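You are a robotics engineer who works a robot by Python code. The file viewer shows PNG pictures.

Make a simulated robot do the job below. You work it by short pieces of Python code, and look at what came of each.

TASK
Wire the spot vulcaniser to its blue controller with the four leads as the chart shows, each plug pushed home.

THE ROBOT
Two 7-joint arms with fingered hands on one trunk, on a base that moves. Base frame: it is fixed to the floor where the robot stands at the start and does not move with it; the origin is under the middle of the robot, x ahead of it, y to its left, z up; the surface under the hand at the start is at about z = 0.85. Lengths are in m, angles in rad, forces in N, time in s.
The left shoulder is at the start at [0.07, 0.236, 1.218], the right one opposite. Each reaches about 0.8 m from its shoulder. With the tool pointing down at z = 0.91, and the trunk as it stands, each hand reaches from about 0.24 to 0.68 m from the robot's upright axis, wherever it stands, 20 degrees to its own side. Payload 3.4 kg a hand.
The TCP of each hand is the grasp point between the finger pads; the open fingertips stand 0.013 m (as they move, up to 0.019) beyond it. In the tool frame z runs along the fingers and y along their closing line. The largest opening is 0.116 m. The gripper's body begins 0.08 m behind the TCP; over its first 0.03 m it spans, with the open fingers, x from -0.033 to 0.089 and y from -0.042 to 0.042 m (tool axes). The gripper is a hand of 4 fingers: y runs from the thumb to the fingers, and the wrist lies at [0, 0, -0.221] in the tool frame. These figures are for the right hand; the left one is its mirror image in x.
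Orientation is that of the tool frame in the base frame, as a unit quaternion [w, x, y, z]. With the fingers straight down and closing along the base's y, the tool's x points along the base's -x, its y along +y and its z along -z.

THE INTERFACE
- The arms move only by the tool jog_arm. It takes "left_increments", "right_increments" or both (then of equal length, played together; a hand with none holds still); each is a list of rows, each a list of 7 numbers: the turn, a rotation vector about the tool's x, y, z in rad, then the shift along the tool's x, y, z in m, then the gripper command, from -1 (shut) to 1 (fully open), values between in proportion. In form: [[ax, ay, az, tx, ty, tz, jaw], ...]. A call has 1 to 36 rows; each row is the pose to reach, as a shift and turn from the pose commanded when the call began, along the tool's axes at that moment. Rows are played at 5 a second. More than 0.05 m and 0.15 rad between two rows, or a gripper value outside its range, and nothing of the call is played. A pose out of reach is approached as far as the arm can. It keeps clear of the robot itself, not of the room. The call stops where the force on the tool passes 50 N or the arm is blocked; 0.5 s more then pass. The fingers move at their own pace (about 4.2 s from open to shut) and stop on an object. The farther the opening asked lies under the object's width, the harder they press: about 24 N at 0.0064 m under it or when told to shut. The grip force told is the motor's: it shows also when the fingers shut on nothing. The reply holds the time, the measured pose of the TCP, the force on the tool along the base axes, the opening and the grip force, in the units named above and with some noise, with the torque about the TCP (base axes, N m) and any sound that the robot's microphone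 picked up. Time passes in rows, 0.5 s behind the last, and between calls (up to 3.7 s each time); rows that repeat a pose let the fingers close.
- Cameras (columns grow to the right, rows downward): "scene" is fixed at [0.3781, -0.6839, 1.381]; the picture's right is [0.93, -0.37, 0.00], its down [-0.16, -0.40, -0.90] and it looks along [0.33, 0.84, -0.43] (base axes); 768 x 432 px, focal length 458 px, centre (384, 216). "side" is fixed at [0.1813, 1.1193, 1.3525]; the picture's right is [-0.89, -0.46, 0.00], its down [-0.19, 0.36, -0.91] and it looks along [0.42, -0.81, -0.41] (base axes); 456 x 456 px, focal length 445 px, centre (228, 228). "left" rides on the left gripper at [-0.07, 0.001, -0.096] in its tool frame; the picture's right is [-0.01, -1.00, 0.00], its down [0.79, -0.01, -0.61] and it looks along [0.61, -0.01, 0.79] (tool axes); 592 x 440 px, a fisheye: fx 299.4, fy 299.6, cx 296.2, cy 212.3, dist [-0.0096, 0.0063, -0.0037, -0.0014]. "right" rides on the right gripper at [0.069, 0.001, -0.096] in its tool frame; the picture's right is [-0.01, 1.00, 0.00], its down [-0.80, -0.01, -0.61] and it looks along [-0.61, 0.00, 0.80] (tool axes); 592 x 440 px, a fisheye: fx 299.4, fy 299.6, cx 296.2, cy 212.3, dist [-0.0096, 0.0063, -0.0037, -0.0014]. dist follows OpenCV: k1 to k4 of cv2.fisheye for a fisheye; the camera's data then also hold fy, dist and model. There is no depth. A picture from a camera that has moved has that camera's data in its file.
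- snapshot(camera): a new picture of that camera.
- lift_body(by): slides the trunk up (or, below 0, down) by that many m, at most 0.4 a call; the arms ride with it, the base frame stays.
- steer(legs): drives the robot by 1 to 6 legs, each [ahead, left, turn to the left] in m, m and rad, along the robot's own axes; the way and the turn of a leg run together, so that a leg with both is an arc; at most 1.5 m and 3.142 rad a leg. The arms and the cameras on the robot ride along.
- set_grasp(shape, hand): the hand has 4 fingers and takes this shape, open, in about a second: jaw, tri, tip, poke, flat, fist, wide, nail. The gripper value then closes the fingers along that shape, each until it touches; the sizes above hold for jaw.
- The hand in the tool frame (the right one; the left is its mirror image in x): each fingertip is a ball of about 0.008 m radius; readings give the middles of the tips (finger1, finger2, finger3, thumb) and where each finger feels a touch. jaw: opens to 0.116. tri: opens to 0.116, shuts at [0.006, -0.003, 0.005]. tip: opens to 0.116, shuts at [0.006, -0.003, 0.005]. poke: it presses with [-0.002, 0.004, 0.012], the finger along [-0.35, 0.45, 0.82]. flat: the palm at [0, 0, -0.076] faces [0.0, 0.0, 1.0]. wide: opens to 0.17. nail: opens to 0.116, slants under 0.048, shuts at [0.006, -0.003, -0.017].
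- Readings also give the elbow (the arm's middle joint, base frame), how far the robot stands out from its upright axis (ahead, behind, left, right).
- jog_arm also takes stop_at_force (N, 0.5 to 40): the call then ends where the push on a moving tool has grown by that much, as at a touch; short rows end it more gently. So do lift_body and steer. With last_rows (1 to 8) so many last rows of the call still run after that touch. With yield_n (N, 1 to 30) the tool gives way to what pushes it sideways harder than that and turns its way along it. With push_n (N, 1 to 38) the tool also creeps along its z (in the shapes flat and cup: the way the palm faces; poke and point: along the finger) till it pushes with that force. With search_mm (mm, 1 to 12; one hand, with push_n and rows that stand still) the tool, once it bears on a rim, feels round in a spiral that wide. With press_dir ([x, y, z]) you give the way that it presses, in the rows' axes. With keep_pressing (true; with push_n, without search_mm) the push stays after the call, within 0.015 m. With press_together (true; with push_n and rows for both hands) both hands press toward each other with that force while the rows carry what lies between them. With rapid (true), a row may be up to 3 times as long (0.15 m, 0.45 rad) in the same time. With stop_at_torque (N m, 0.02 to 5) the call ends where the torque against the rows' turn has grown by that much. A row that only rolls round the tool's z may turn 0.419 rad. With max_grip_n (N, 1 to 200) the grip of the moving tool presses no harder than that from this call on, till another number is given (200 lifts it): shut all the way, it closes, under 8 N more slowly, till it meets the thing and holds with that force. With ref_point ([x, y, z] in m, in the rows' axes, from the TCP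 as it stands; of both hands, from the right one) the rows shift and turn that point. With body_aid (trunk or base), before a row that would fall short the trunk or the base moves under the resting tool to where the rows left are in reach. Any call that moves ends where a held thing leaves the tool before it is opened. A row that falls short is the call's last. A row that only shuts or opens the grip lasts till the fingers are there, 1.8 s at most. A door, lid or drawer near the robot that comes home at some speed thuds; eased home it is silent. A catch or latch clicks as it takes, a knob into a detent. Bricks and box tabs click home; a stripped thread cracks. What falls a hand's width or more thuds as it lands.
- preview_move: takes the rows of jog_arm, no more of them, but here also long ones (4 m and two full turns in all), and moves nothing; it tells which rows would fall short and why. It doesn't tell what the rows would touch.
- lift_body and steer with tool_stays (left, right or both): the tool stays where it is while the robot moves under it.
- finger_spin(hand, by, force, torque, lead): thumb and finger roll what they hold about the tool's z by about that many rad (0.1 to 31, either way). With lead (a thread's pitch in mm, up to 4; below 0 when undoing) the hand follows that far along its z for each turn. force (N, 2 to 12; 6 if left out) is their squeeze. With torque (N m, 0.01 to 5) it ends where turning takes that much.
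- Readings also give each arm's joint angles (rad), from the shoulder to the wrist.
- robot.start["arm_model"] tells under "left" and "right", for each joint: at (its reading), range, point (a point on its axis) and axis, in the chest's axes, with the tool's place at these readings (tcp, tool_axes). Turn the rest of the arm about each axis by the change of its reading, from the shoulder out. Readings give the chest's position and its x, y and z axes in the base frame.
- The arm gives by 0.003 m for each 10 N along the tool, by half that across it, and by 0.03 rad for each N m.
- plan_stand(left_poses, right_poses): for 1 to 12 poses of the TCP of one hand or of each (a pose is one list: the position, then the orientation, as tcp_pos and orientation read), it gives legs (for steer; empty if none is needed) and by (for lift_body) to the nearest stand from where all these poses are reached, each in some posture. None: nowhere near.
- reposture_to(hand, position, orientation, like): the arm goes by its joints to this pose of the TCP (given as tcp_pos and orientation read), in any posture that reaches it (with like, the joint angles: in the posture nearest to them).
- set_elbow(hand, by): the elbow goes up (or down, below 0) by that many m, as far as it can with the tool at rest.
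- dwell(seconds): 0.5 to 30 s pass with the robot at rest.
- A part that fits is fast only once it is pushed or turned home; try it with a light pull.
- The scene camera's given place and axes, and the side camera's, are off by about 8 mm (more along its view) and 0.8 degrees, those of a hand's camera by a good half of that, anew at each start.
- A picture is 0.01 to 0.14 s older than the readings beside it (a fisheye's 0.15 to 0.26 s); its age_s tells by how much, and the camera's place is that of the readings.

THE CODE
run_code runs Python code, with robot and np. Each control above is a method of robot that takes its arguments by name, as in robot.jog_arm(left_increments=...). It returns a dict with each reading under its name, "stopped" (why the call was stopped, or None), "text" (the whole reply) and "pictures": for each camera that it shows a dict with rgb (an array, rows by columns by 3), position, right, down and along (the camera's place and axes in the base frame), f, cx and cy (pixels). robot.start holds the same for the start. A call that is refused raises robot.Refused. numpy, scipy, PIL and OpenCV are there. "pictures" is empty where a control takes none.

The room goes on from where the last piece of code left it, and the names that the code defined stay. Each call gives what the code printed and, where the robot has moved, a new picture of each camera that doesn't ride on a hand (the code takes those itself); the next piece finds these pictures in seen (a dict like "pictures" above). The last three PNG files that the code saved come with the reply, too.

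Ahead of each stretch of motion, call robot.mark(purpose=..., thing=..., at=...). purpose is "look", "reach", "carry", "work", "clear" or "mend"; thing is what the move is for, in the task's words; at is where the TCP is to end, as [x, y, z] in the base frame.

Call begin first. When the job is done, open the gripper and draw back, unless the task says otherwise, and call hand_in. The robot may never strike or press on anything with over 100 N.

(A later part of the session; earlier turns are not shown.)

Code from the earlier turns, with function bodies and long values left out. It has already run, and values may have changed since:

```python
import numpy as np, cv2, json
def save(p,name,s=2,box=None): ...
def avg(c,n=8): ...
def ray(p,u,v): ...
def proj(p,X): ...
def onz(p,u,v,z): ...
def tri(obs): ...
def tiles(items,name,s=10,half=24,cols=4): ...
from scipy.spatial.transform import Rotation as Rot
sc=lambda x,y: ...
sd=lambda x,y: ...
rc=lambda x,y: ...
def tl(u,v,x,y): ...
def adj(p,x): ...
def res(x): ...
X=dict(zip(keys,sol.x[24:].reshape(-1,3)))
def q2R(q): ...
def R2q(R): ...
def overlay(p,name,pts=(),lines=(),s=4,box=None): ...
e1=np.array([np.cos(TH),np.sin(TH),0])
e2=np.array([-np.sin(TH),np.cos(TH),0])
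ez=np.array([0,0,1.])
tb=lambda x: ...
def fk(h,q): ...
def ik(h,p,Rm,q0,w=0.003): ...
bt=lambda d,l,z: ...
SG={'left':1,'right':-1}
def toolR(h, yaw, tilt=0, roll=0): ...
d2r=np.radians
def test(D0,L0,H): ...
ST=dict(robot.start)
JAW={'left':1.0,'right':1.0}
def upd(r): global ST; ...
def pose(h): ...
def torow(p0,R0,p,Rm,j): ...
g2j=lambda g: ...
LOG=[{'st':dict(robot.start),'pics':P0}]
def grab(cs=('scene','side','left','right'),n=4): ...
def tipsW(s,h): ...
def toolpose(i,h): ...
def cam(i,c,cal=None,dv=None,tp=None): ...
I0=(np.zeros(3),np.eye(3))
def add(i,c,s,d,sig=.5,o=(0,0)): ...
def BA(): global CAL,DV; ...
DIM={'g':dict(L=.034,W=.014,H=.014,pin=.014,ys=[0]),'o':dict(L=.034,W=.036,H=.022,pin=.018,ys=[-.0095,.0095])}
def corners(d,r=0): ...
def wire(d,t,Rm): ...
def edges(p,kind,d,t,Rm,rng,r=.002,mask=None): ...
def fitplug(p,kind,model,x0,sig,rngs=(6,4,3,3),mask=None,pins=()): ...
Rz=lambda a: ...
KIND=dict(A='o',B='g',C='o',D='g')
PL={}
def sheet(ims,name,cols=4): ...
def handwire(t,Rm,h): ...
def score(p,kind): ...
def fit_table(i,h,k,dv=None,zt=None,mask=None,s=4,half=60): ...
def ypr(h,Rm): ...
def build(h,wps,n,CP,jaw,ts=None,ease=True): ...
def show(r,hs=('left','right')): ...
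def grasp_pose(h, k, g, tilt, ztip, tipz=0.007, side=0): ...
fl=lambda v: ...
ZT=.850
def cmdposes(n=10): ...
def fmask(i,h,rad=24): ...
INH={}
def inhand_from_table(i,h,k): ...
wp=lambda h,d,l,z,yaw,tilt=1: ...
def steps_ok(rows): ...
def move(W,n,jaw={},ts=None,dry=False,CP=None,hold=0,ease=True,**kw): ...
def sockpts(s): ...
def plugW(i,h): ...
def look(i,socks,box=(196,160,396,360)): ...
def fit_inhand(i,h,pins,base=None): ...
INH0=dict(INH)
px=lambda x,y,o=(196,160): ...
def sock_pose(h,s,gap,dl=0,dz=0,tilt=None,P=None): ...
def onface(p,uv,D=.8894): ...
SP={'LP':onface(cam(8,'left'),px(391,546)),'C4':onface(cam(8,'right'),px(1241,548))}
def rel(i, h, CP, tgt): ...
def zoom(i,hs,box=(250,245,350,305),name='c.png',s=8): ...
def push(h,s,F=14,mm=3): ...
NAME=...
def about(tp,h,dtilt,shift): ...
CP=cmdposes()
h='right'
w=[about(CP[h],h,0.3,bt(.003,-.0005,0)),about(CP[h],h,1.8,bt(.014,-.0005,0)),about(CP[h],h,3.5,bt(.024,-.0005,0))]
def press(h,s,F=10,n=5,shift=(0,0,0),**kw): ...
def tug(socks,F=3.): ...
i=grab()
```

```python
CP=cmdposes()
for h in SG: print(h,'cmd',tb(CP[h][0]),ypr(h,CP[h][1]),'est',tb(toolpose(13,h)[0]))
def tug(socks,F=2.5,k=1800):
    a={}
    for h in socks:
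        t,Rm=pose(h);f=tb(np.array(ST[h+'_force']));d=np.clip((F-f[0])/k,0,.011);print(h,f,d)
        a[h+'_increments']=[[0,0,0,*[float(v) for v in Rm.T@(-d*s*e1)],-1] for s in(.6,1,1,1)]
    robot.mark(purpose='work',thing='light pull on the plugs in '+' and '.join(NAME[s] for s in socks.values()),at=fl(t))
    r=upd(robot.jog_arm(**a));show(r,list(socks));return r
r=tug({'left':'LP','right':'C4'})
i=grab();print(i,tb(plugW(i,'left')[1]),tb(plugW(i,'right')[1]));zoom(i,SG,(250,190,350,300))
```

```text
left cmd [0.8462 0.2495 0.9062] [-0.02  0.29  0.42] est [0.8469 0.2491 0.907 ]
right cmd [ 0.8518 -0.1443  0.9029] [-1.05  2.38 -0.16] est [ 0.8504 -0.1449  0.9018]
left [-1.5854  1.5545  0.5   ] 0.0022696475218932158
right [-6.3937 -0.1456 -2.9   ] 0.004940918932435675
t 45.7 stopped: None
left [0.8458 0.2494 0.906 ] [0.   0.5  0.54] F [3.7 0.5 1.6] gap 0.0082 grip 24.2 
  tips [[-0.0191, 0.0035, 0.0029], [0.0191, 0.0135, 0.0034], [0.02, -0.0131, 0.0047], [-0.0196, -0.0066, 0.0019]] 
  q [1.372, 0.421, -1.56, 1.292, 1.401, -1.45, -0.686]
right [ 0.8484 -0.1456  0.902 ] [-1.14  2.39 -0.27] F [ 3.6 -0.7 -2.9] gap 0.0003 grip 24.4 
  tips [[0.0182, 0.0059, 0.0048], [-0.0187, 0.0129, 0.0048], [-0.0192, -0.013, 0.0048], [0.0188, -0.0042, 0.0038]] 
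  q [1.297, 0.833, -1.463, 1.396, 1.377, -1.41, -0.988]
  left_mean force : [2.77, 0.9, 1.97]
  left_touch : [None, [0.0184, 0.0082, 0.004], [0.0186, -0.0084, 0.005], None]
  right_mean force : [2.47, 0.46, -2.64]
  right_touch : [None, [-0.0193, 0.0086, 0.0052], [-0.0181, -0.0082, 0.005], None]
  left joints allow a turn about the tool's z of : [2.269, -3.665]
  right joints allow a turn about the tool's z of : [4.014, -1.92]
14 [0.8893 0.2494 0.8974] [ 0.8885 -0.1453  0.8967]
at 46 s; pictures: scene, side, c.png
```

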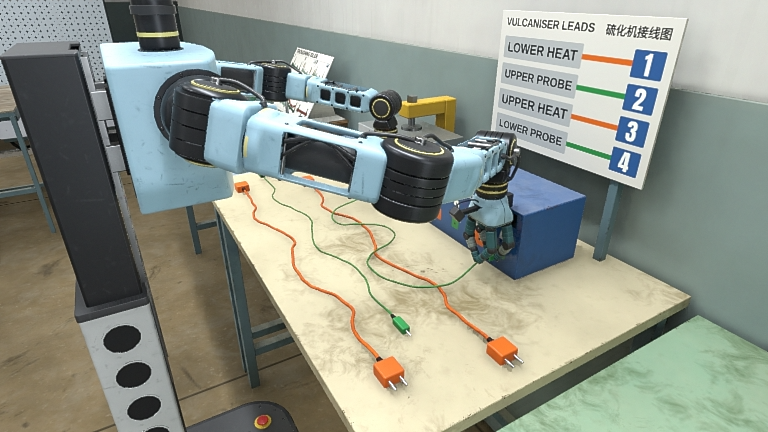

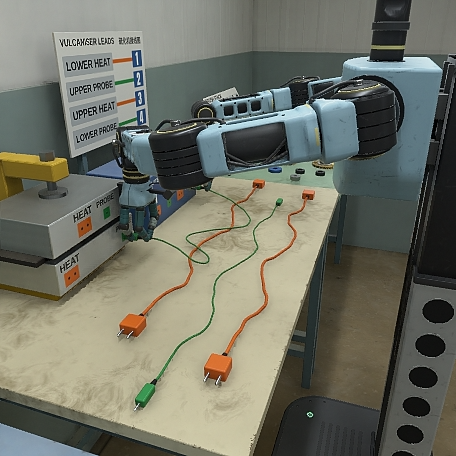

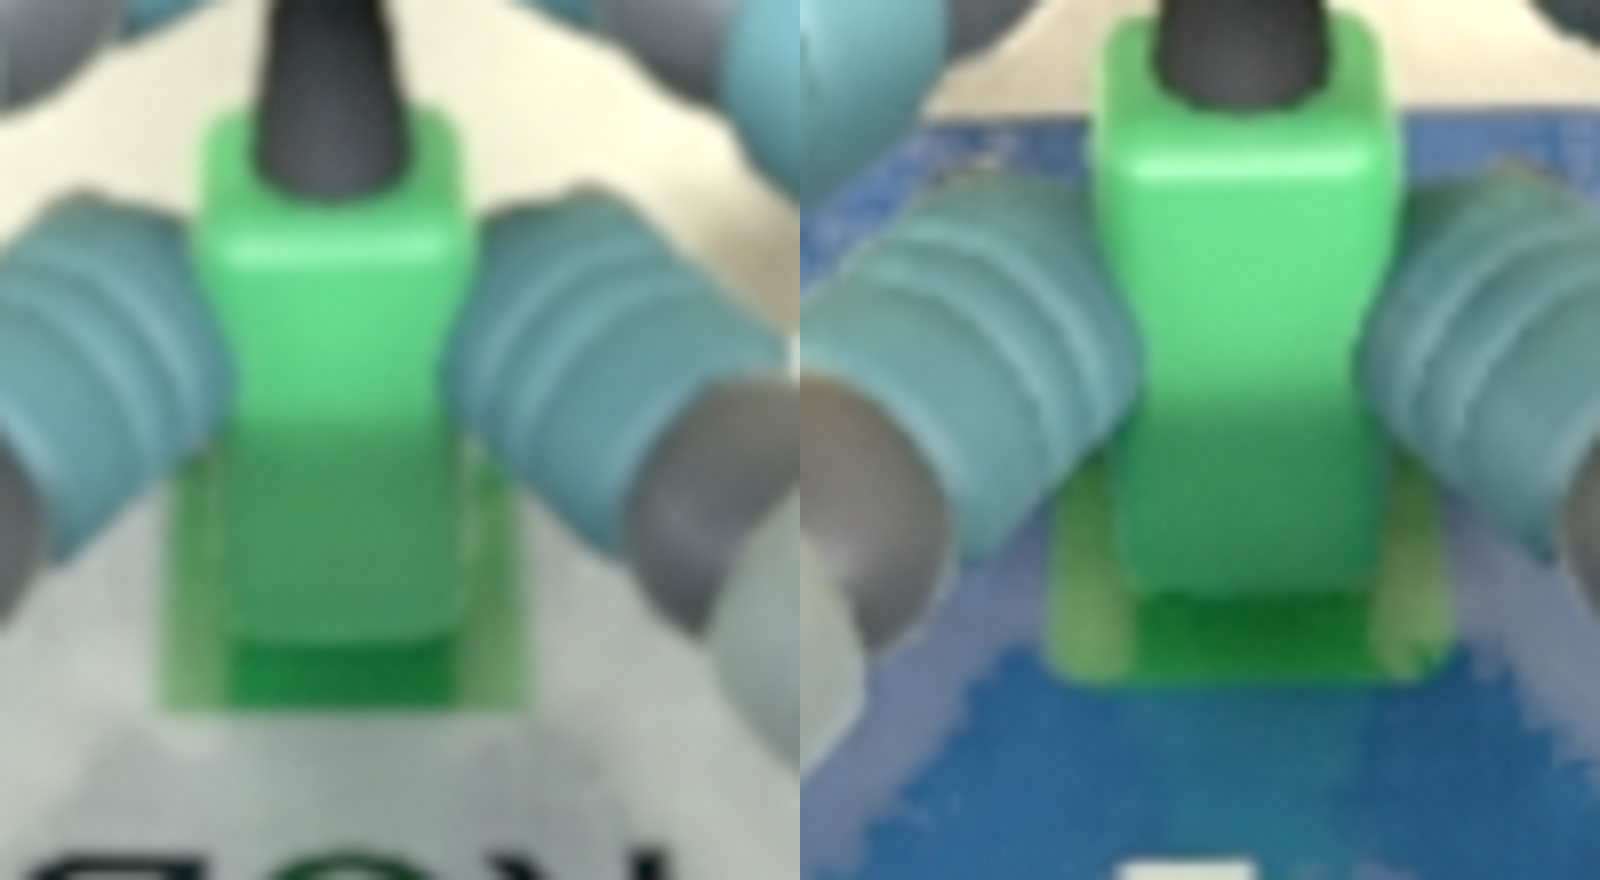

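```python
def moved(i,k):
    c='side' if k[1]=='L' else 'scene';u,v=proj(cam(i,c),np.r_[PL[k][:2],ZT+.01])[0].astype(int)
    a,b=[score(LOG[j]['pics'][c],KIND[k[0]])[v-14:v+14,u-14:u+14] for j in(0,i)];return round(float(np.corrcoef(a.ravel(),b.ravel())[0,1]),3)
m=[moved(14,k) for k in ['CL','CR']];print(m);assert min(m)>.97
def release(gap,up=.045,back=.03,nopen=4):
    CP=cmdposes();a={}
    for h in SG:
        t,Rm=CP[h];rows=[[0,0,0,*[float(v) for v in Rm.T@(.0012*e1)],g2j(gap)]]*nopen
        rows+=[[0,0,0,*[float(v) for v in Rm.T@(up*s*ez-back*s**1.3*e1)],g2j(gap)] for s in(.1,.33,.65,1)];a[h+'_increments']=rows;JAW[h]=g2j(gap)
    robot.mark(purpose='clear',thing='plugs',at=fl(t+up*ez-back*e1));r=upd(robot.jog_arm(**a));show(r);return r
r=release(.054)
i=grab();print(i);sheet([overlay(cam(i,h),None,s=3,box=(166,100,426,340)) for h in SG],'b.png')
assert r['stopped'] is None
gl=grasp_pose('left','CL',.024,5.5,ZT+.0142,.005);gr=grasp_pose('right','CR',.022,5,ZT+.0138,.005)
up=lambda g,z,dl=0,dd=0:(g[0]+z*ez+dl*e2+dd*e1,g[1])
robot.mark(purpose='reach',thing='orange lead, both plugs',at=fl(gr[0]))
r=move({'left':[wp('left',.765,.36,.965,40,4),up(gl,.06,-.008,.003),up(gl,.03),gl],'right':[wp('right',.77,-.22,.96,-40,4),up(gr,.06,.006,.003),up(gr,.03),gr]},18,ts=[0,.33,.72,.86,1],hold=1)
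i=grab();print(i)
ims=[]
for h,k in [('left','CL'),('right','CR')]:
    PL[k],im=fit_table(i,h,k,half=100,mask=fmask(i,h));ims.append(im)
sheet(ims,'a.png')
```

```text
[0.999, 0.981]
t 47.9 stopped: None
left [0.8128 0.2485 0.9512] [0.12 0.39 0.55] F [-0.2 -0.2 -0.1] gap 0.0543 grip 0.0 
  tips [[-0.0194, 0.0347, 0.005], [0.0192, 0.0345, 0.005], [0.0193, -0.0359, 0.0047], [-0.0188, -0.0354, 0.0051]] 
  q [1.422, 0.513, -1.517, 1.503, 1.433, -1.545, -0.579]
right [ 0.8168 -0.146   0.9499] [-1.03  2.4  -0.16] F [-0.4  0.4  0.3] gap 0.0543 grip 0.1 
  tips [[0.0201, 0.0351, 0.005], [-0.0189, 0.036, 0.0039], [-0.0189, -0.0349, 0.005], [0.0181, -0.0346, 0.0052]] 
  q [1.342, 0.956, -1.417, 1.607, 1.408, -1.508, -0.909]
  left joints allow a turn about the tool's z of : [2.269, -3.84]
  right joints allow a turn about the tool's z of : [3.84, -2.094]
15
rows 28
t 53.8 stopped: None
left [0.7194 0.4855 0.8665] [89.61  5.43 -0.15] F [-0.9  0.4  0.5] gap 0.0543 grip 0.1 
  tips [[-0.0194, 0.0347, 0.005], [0.0192, 0.0345, 0.005], [0.0193, -0.0359, 0.0047], [-0.0188, -0.0354, 0.0051]] 
  q [1.211, 1.244, -1.578, 1.901, 1.265, -1.339, 0.705]
right [ 0.7165 -0.3128  0.8674] [-90.4    4.95  -0.11] F [-0.4 -0.  -0.3] gap 0.0543 grip 0.0 
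  tips [[0.0201, 0.0351, 0.005], [-0.0189, 0.036, 0.0039], [-0.0189, -0.0349, 0.005], [0.0181, -0.0346, 0.0052]] 
  q [1.073, 1.4, -1.424, 1.717, 1.349, -1.271, 0.365]
  left joints allow a turn about the tool's z of : [3.665, -2.269]
  right joints allow a turn about the tool's z of : [2.618, -3.316]
16
CL [0.7207 0.5085 0.    ] 89.8 159 0.38
CR [ 0.7182 -0.3345  0.    ] -90.3 168 0.22
at 54 s; pictures: scene, side, b.png, a.png
```

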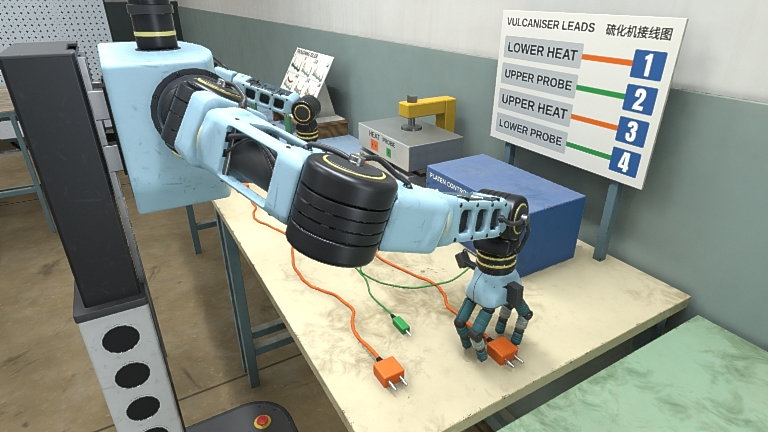

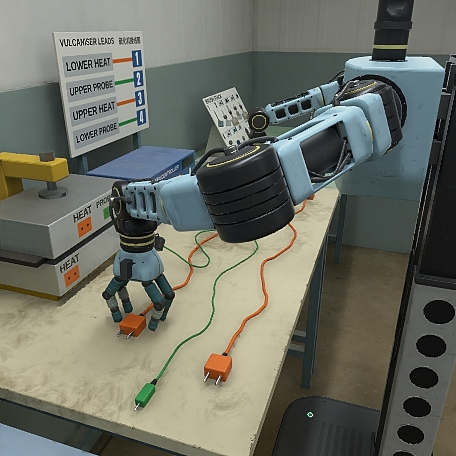

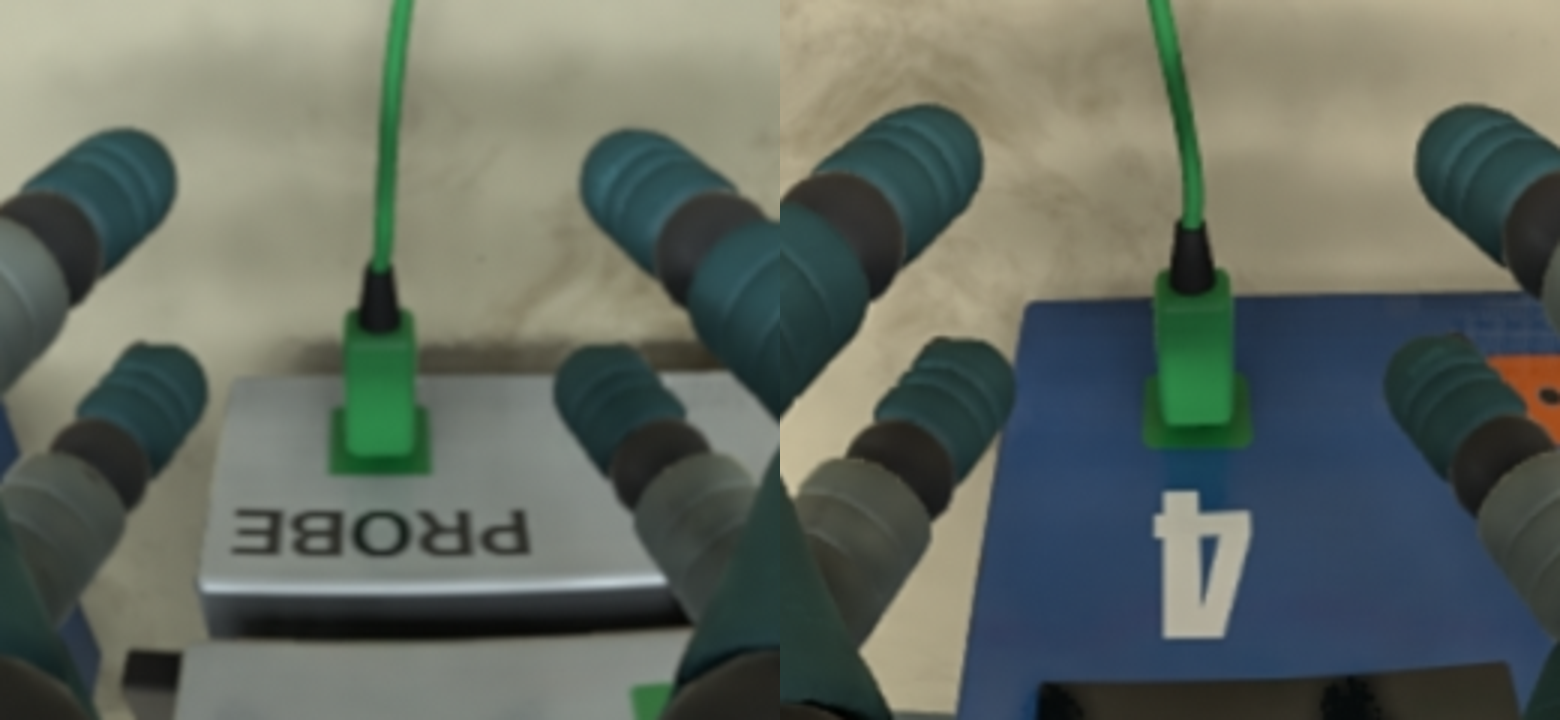

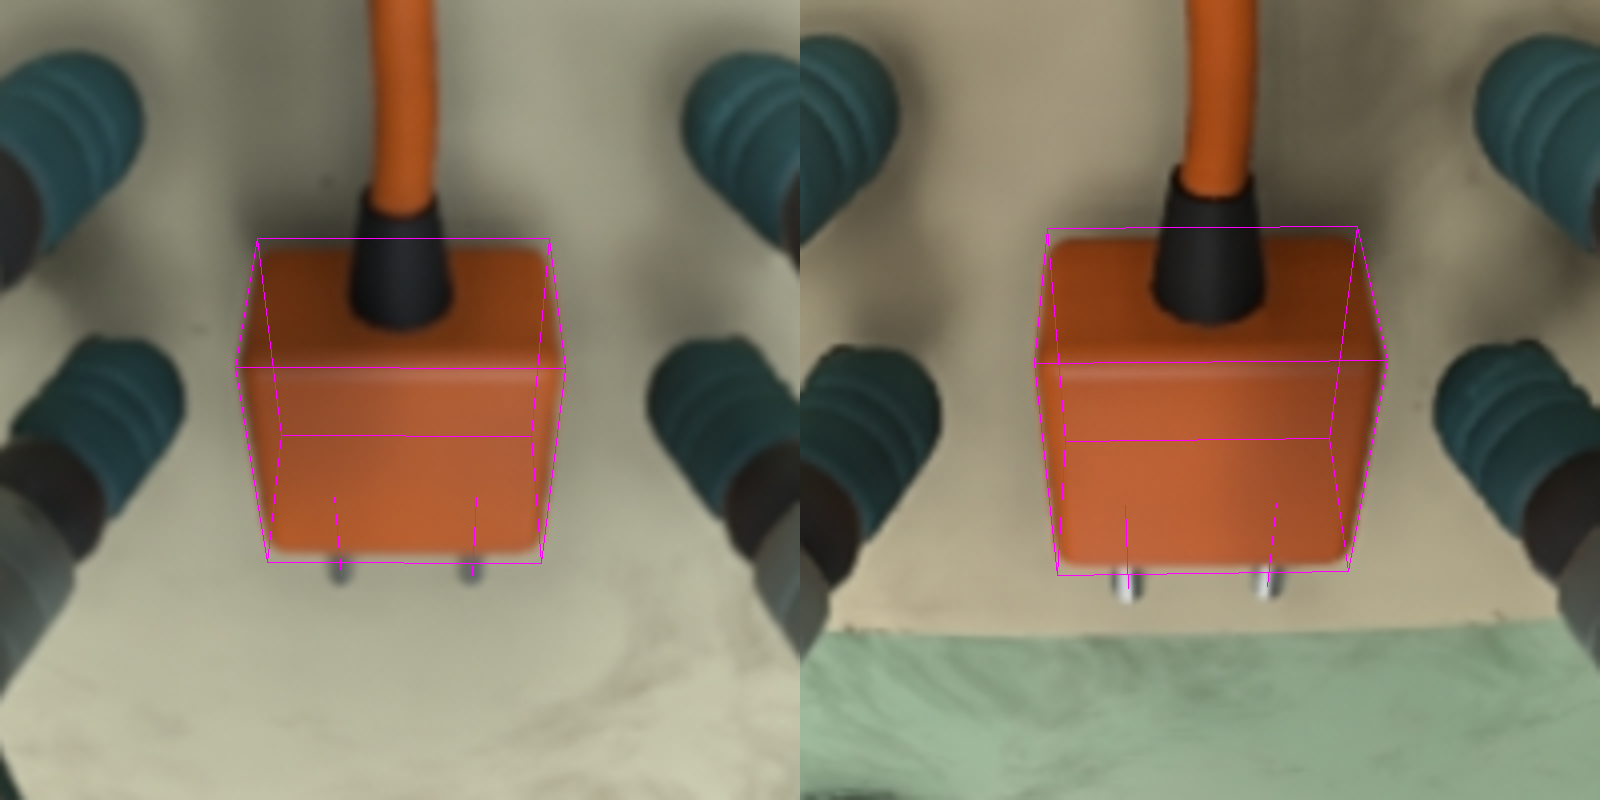

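```python
DIM['o']['pin']=.019
CP=cmdposes()
gl=rel(16,'left',CP,grasp_pose('left','CL',.0235,5.5,ZT+.0135,.005));gr=rel(16,'right',CP,grasp_pose('right','CR',.022,5,ZT+.0132,.005))
for h,g in [('left',gl),('right',gr)]: print(h,tb(g[0]-CP[h][0]))
robot.mark(purpose='reach',thing='orange lead, both plugs',at=fl(gr[0]))
r=move({'left':[gl],'right':[gr]},2,CP=CP,hold=5,jaw={'left':-1,'right':-1})
i=grab();print(i)
def inhand_from_table(i,h,k):
    x,im=fit_table(i,h,k,mask=fmask(i,h),half=100);d=DIM[KIND[k[0]]];t,Rm=toolpose(i,h)
    o=np.r_[x[:2],ZT+d['H']/2]+Rz(x[2])@[d['L']/2,0,0];INH[h]=INH0[h]=(Rm.T@(o-t),Rm.T@Rz(x[2]),KIND[k[0]]);print(h,'face in tool',INH[h][0],'axis',INH[h][1][:,0]);return im
sheet([inhand_from_table(i,'left','CL'),inhand_from_table(i,'right','CR')],'a.png')
```

```text
left [ 0.0008 -0.0016 -0.    ]
right [ 0.0019  0.0016 -0.0007]
rows 2
t 55.7 stopped: None
left [0.7222 0.4821 0.8668] [89.61  5.43 -0.15] F [0.9 0.4 2.7] gap 0.009 grip 7.7 
  tips [[-0.0186, 0.0114, 0.0059], [0.0193, 0.0262, 0.0045], [0.0193, -0.0251, 0.0051], [-0.0192, -0.0096, 0.0067]] 
  q [1.21, 1.236, -1.578, 1.895, 1.265, -1.34, 0.709]
right [ 0.7167 -0.3121  0.8678] [-89.91   4.79  -0.12] F [-0.5 -0.4  2.2] gap 0.0066 grip 12.4 
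  tips [[0.0186, 0.0116, 0.0066], [-0.0194, 0.0267, 0.0056], [-0.0188, -0.0243, 0.0054], [0.0187, -0.0077, 0.0057]] 
  q [1.073, 1.395, -1.422, 1.712, 1.349, -1.272, 0.356]
  left_mean force : [0.07, -0.06, 0.29]
  left_touch : [[-0.0238, 0.0119, 0.0155], [0.0179, 0.0192, 0.005], None, [-0.0234, -0.0099, 0.0153]]
  right_mean force : [-0.02, -0.01, 0.42]
  right_touch : [None, [-0.0187, 0.0194, 0.0053], [-0.0193, -0.0175, 0.0046], [0.0238, -0.0088, 0.0155]]
  left joints allow a turn about the tool's z of : [3.665, -2.269]
  right joints allow a turn about the tool's z of : [2.618, -3.316]
17
CL [0.7226 0.5101 0.    ] 91.4 99 0.32
left face in tool [ 0.0445 -0.0003  0.0103] axis [ 0.9951 -0.0321  0.0935]
CR [ 0.7173 -0.3378  0.    ] -89.2 107 0.93
right face in tool [-0.0427  0.0007  0.0106] axis [-0.9964  0.0141  0.0836]
at 56 s; pictures: scene, side, a.png
```

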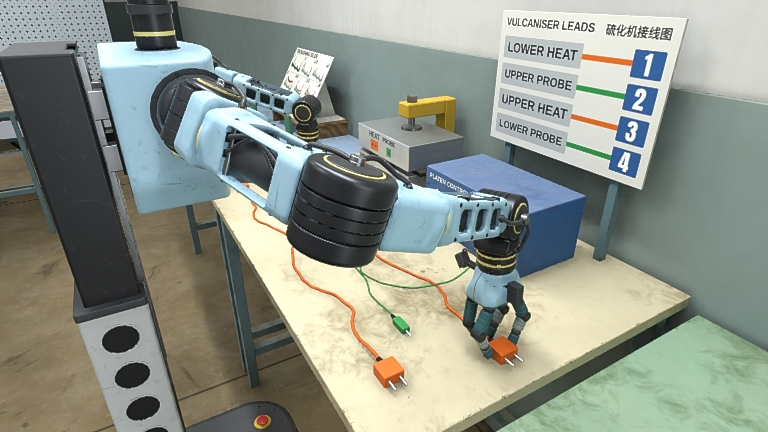

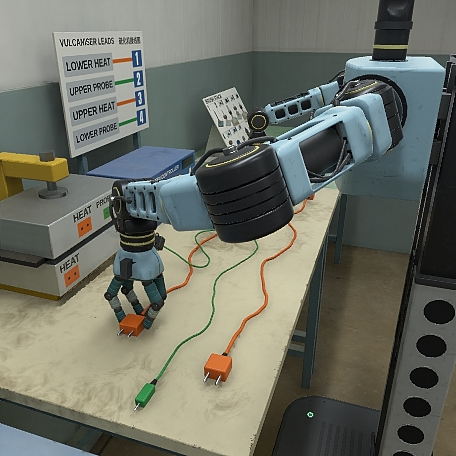

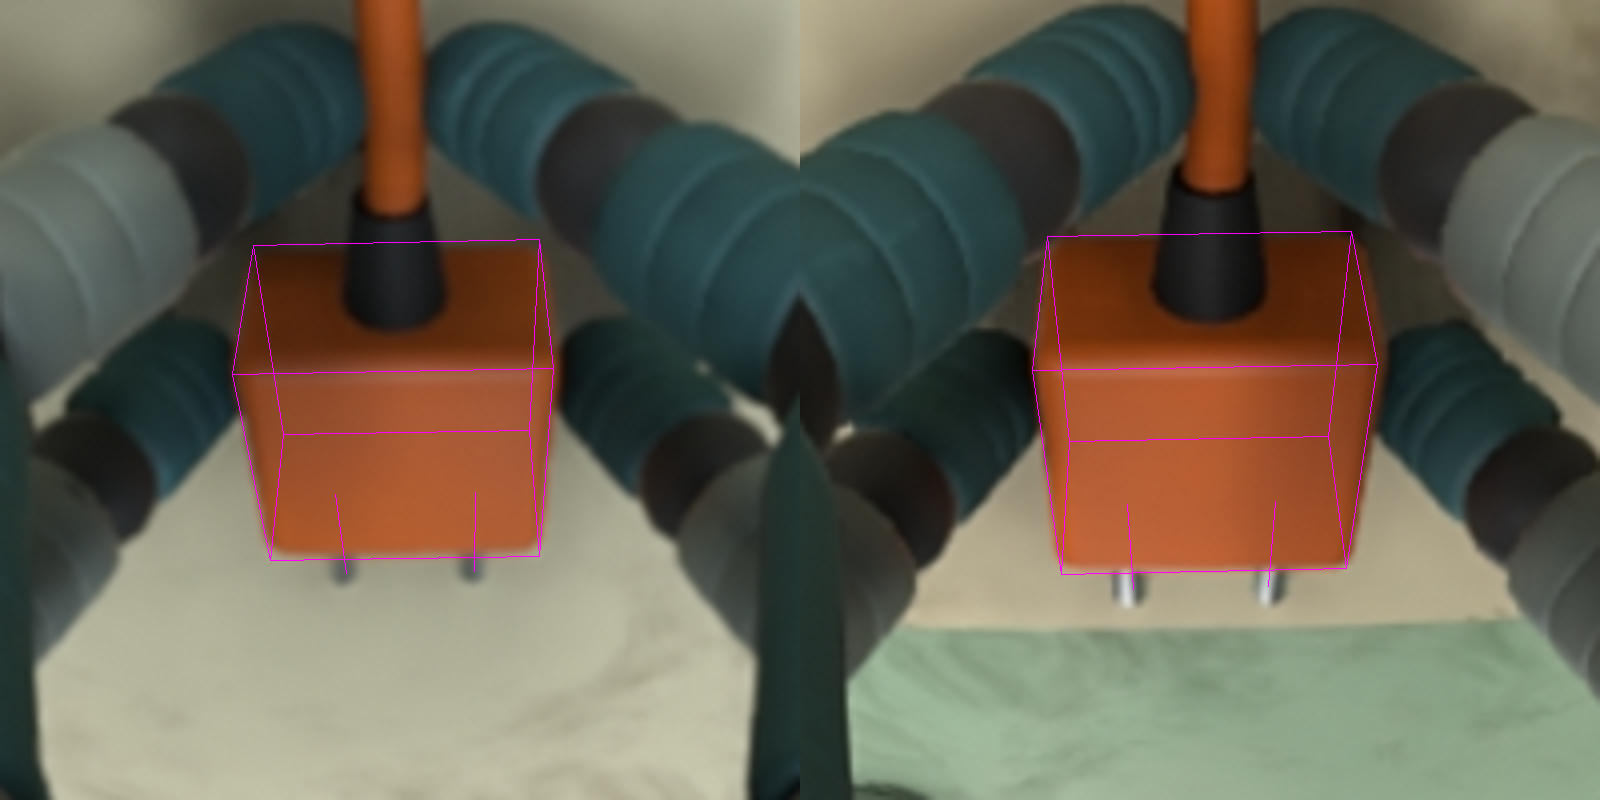

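```python
def unyaw(h,keep=0.4):
    o,Rp,kind=INH[h];a=np.arcsin(Rp[1,0]);Rp=Rp@Rz(-(1-keep)*a/Rp[1,1]);INH[h]=INH0[h]=(o,Rp,kind);print(h,Rp[:,0])
unyaw('left',.6);unyaw('right',.2)
pl=sock_pose('left','LH',.014);pr=sock_pose('right','C1',.014);print(tb(pl[0]),ypr('left',pl[1]),tb(pr[0]),ypr('right',pr[1]))
CP=cmdposes()
robot.mark(purpose='carry',thing='orange lead to LOWER HEAT and socket 1',at=fl(pr[0]))
r=move({'left':[up(CP['left'],.002),wp('left',.712,.478,.91,80,5.5),wp('left',.70,.462,.935,50,5.5),wp('left',.715,.452,.935,17,5.5),wp('left',.765,.449,.915,0,5.5),pl],
        'right':[up(CP['right'],.002),wp('right',.705,-.30,.915,-80,5),wp('right',.68,-.18,.975,-50,5),wp('right',.69,-.01,.975,-17,5),wp('right',.758,.075,.93,0,5),pr]},30,ts=[0,.04,.2,.41,.64,.84,1],CP=CP,hold=2)
i=grab();print(i);look(i,{'left':'LH','right':'C1'});zoom(i,SG,(250,250,350,320))
```

```text
left [ 0.9954 -0.0193  0.0936]
right [-0.9965  0.0028  0.0836]
[0.8112 0.4498 0.9053] [-1.09  5.38 -0.16] [0.8127 0.0825 0.9034] [-0.16  4.8  -0.07]
rows 30
t 63.2 stopped: None
left [0.8114 0.4486 0.9051] [-1.24  5.15 -0.22] F [-0.3 -0.2 -0.9] gap 0.0081 grip 24.0 
  tips [[-0.0193, 0.0105, 0.0054], [0.0191, 0.0243, 0.0039], [0.0194, -0.0221, 0.0051], [-0.019, -0.0074, 0.0052]] 
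  q [1.321, 1.044, -1.536, 1.646, 1.379, -1.321, -0.965]
right [0.8119 0.0825 0.903 ] [ 0.02  4.92 -0.26] F [ 0.3  0.6 -0.5] gap 0.0067 grip 24.2 
  tips [[0.0192, 0.011, 0.0065], [-0.019, 0.0241, 0.004], [-0.0188, -0.0205, 0.0041], [0.0189, -0.0067, 0.006]] 
  q [1.302, 0.382, -1.513, 1.464, 1.246, -1.463, -0.483]
  left_mean force : [0.21, 0.11, -0.3]
  left_touch : [None, [0.018, 0.0189, 0.0041], [0.0187, -0.017, 0.0062], None]
  right_mean force : [0.16, -0.46, -0.32]
  right_touch : [None, [-0.0186, 0.0186, 0.0038], [-0.0189, -0.0171, 0.004], None]
  left joints allow a turn about the tool's z of : [1.92, -4.014]
  right joints allow a turn about the tool's z of : [4.189, -2.443]
18
at 63 s; pictures: scene, side, a.png, b.png, c.png
```

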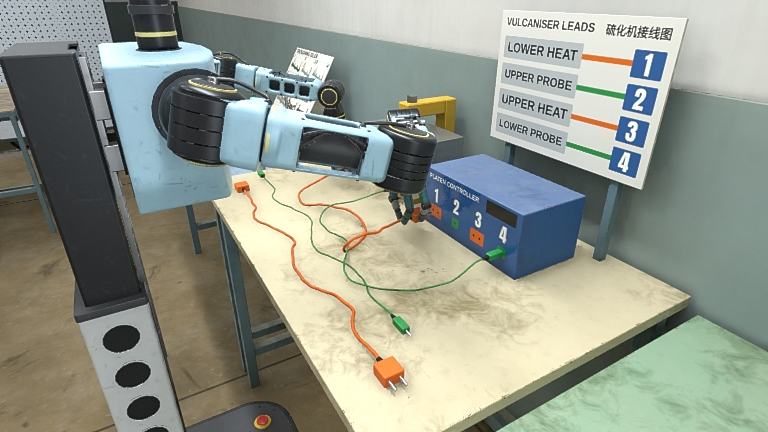

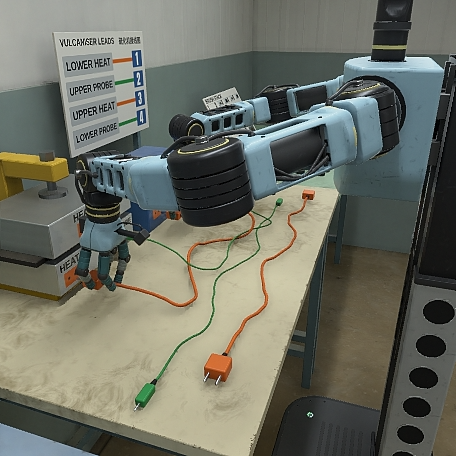

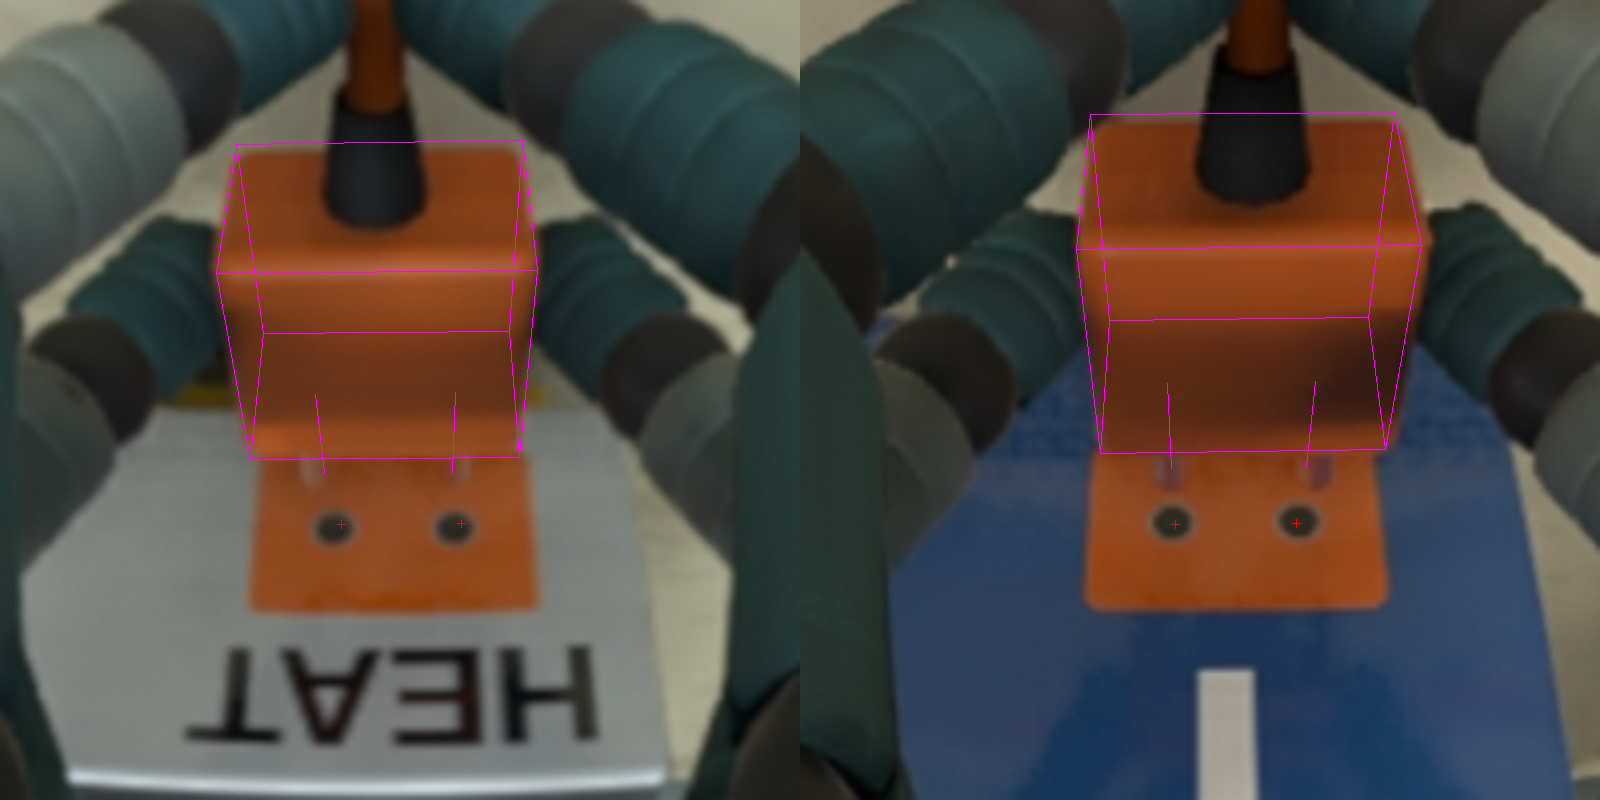

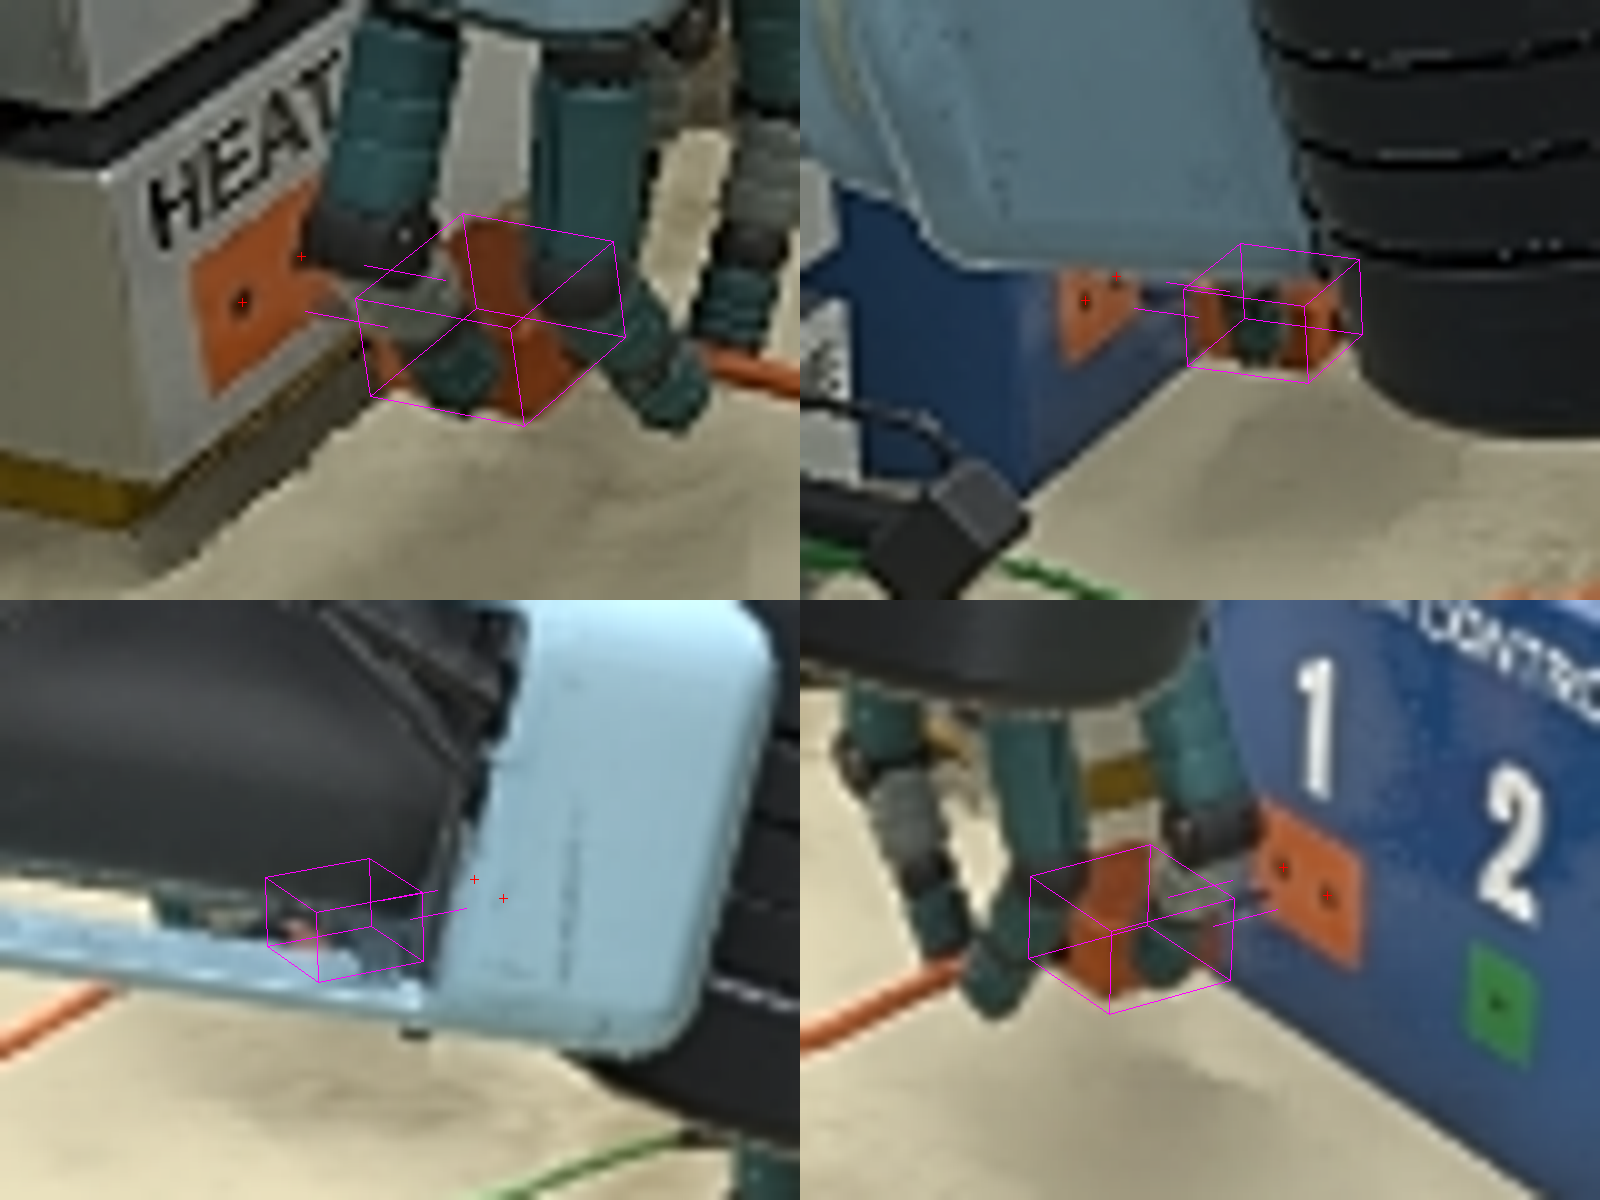

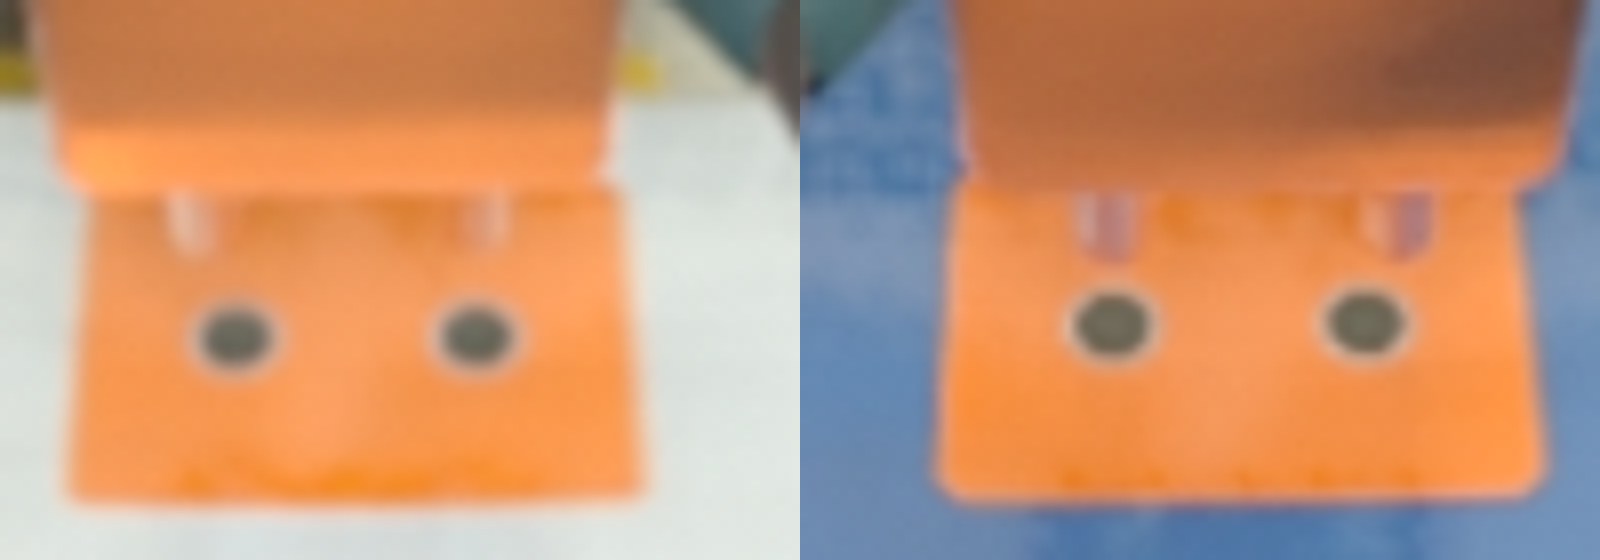

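```python
DIM['o'].update(W=.0357,L=.0355,ys=[-.0096,.0096])
_fm=fmask
def fit_inhand(i,h,pins,vmax=1e9):
    o0,Rp0,kind=INH0[h];p=cam(i,h,tp=I0);d=DIM[kind];c=np.array([SG[h]*.019,0,.0045]);m=fmask(i,h)
    def model(x):
        dR=Rot.from_rotvec(Rp0@x[3:6]).as_matrix();return d,c+dR@(o0-c)+Rp0@x[:3],dR@Rp0
    x,n,e=fitplug(p,kind,model,np.zeros(6),np.array([.0006,.001,.0004,.005,.03,.05]),mask=lambda u:m(u) or u[1]>vmax,pins=pins,rngs=(4,3,3))
    print(h,'in-hand shift',x[:3],'roll,nose-down,yaw',np.degrees(x[3:]).round(1),n,round(e,2));INH[h]=(*model(x)[1:],kind)
zp=lambda x,y,o=(250,250):np.array([o[0]+(x%800)/8,o[1]+y/8])
fit_inhand(18,'left',[(-.0096,zp(208,246)),(.0096,zp(472,246))],270);fit_inhand(18,'right',[(-.0096,zp(1116,243)),(.0096,zp(1394,243))],270)
SP['LH']=onface(cam(18,'left'),zp(357,338));SP['C1']=onface(cam(18,'right'),zp(1239.5,324))
for h,s,a,b in [('left','LH',zp(237,339),zp(477,337)),('right','C1',zp(1113,325),zp(1366,323))]:
    g=sock_pose(h,s,.014,P=SP[s]);print(s,tb(SP[s]),tb(X[s]),'holes',tb(onface(cam(18,h),b)-onface(cam(18,h),a)),'move',tb(g[0]-toolpose(18,h)[0]),ypr(h,g[1]),ypr(h,toolpose(18,h)[1]))
look(18,{'left':'LH','right':'C1'})
```

```text
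left in-hand shift [ 0.0004 -0.0002 -0.0001] roll,nose-down,yaw [-0.3 -2.1  0. ] 54 0.14
right in-hand shift [-0.0015  0.0004  0.0023] roll,nose-down,yaw [ 0.1 -1.4  0. ] 60 0.08
LH [0.8894 0.4481 0.9001] [0.8894 0.4492 0.8992] holes [ 0.      0.0187 -0.    ] move [-0.0006  0.0007  0.0018] [-1.12  3.31  0.1 ] [-1.18  5.15 -0.17]
C1 [0.8894 0.083  0.8958] [0.8891 0.0831 0.8964] holes [-0.      0.0191  0.0001] move [ 0.0028 -0.0007 -0.0024] [-0.16  3.36 -0.22] [-0.09  4.96 -0.22]
at 63 s; pictures: a.png, b.png
```

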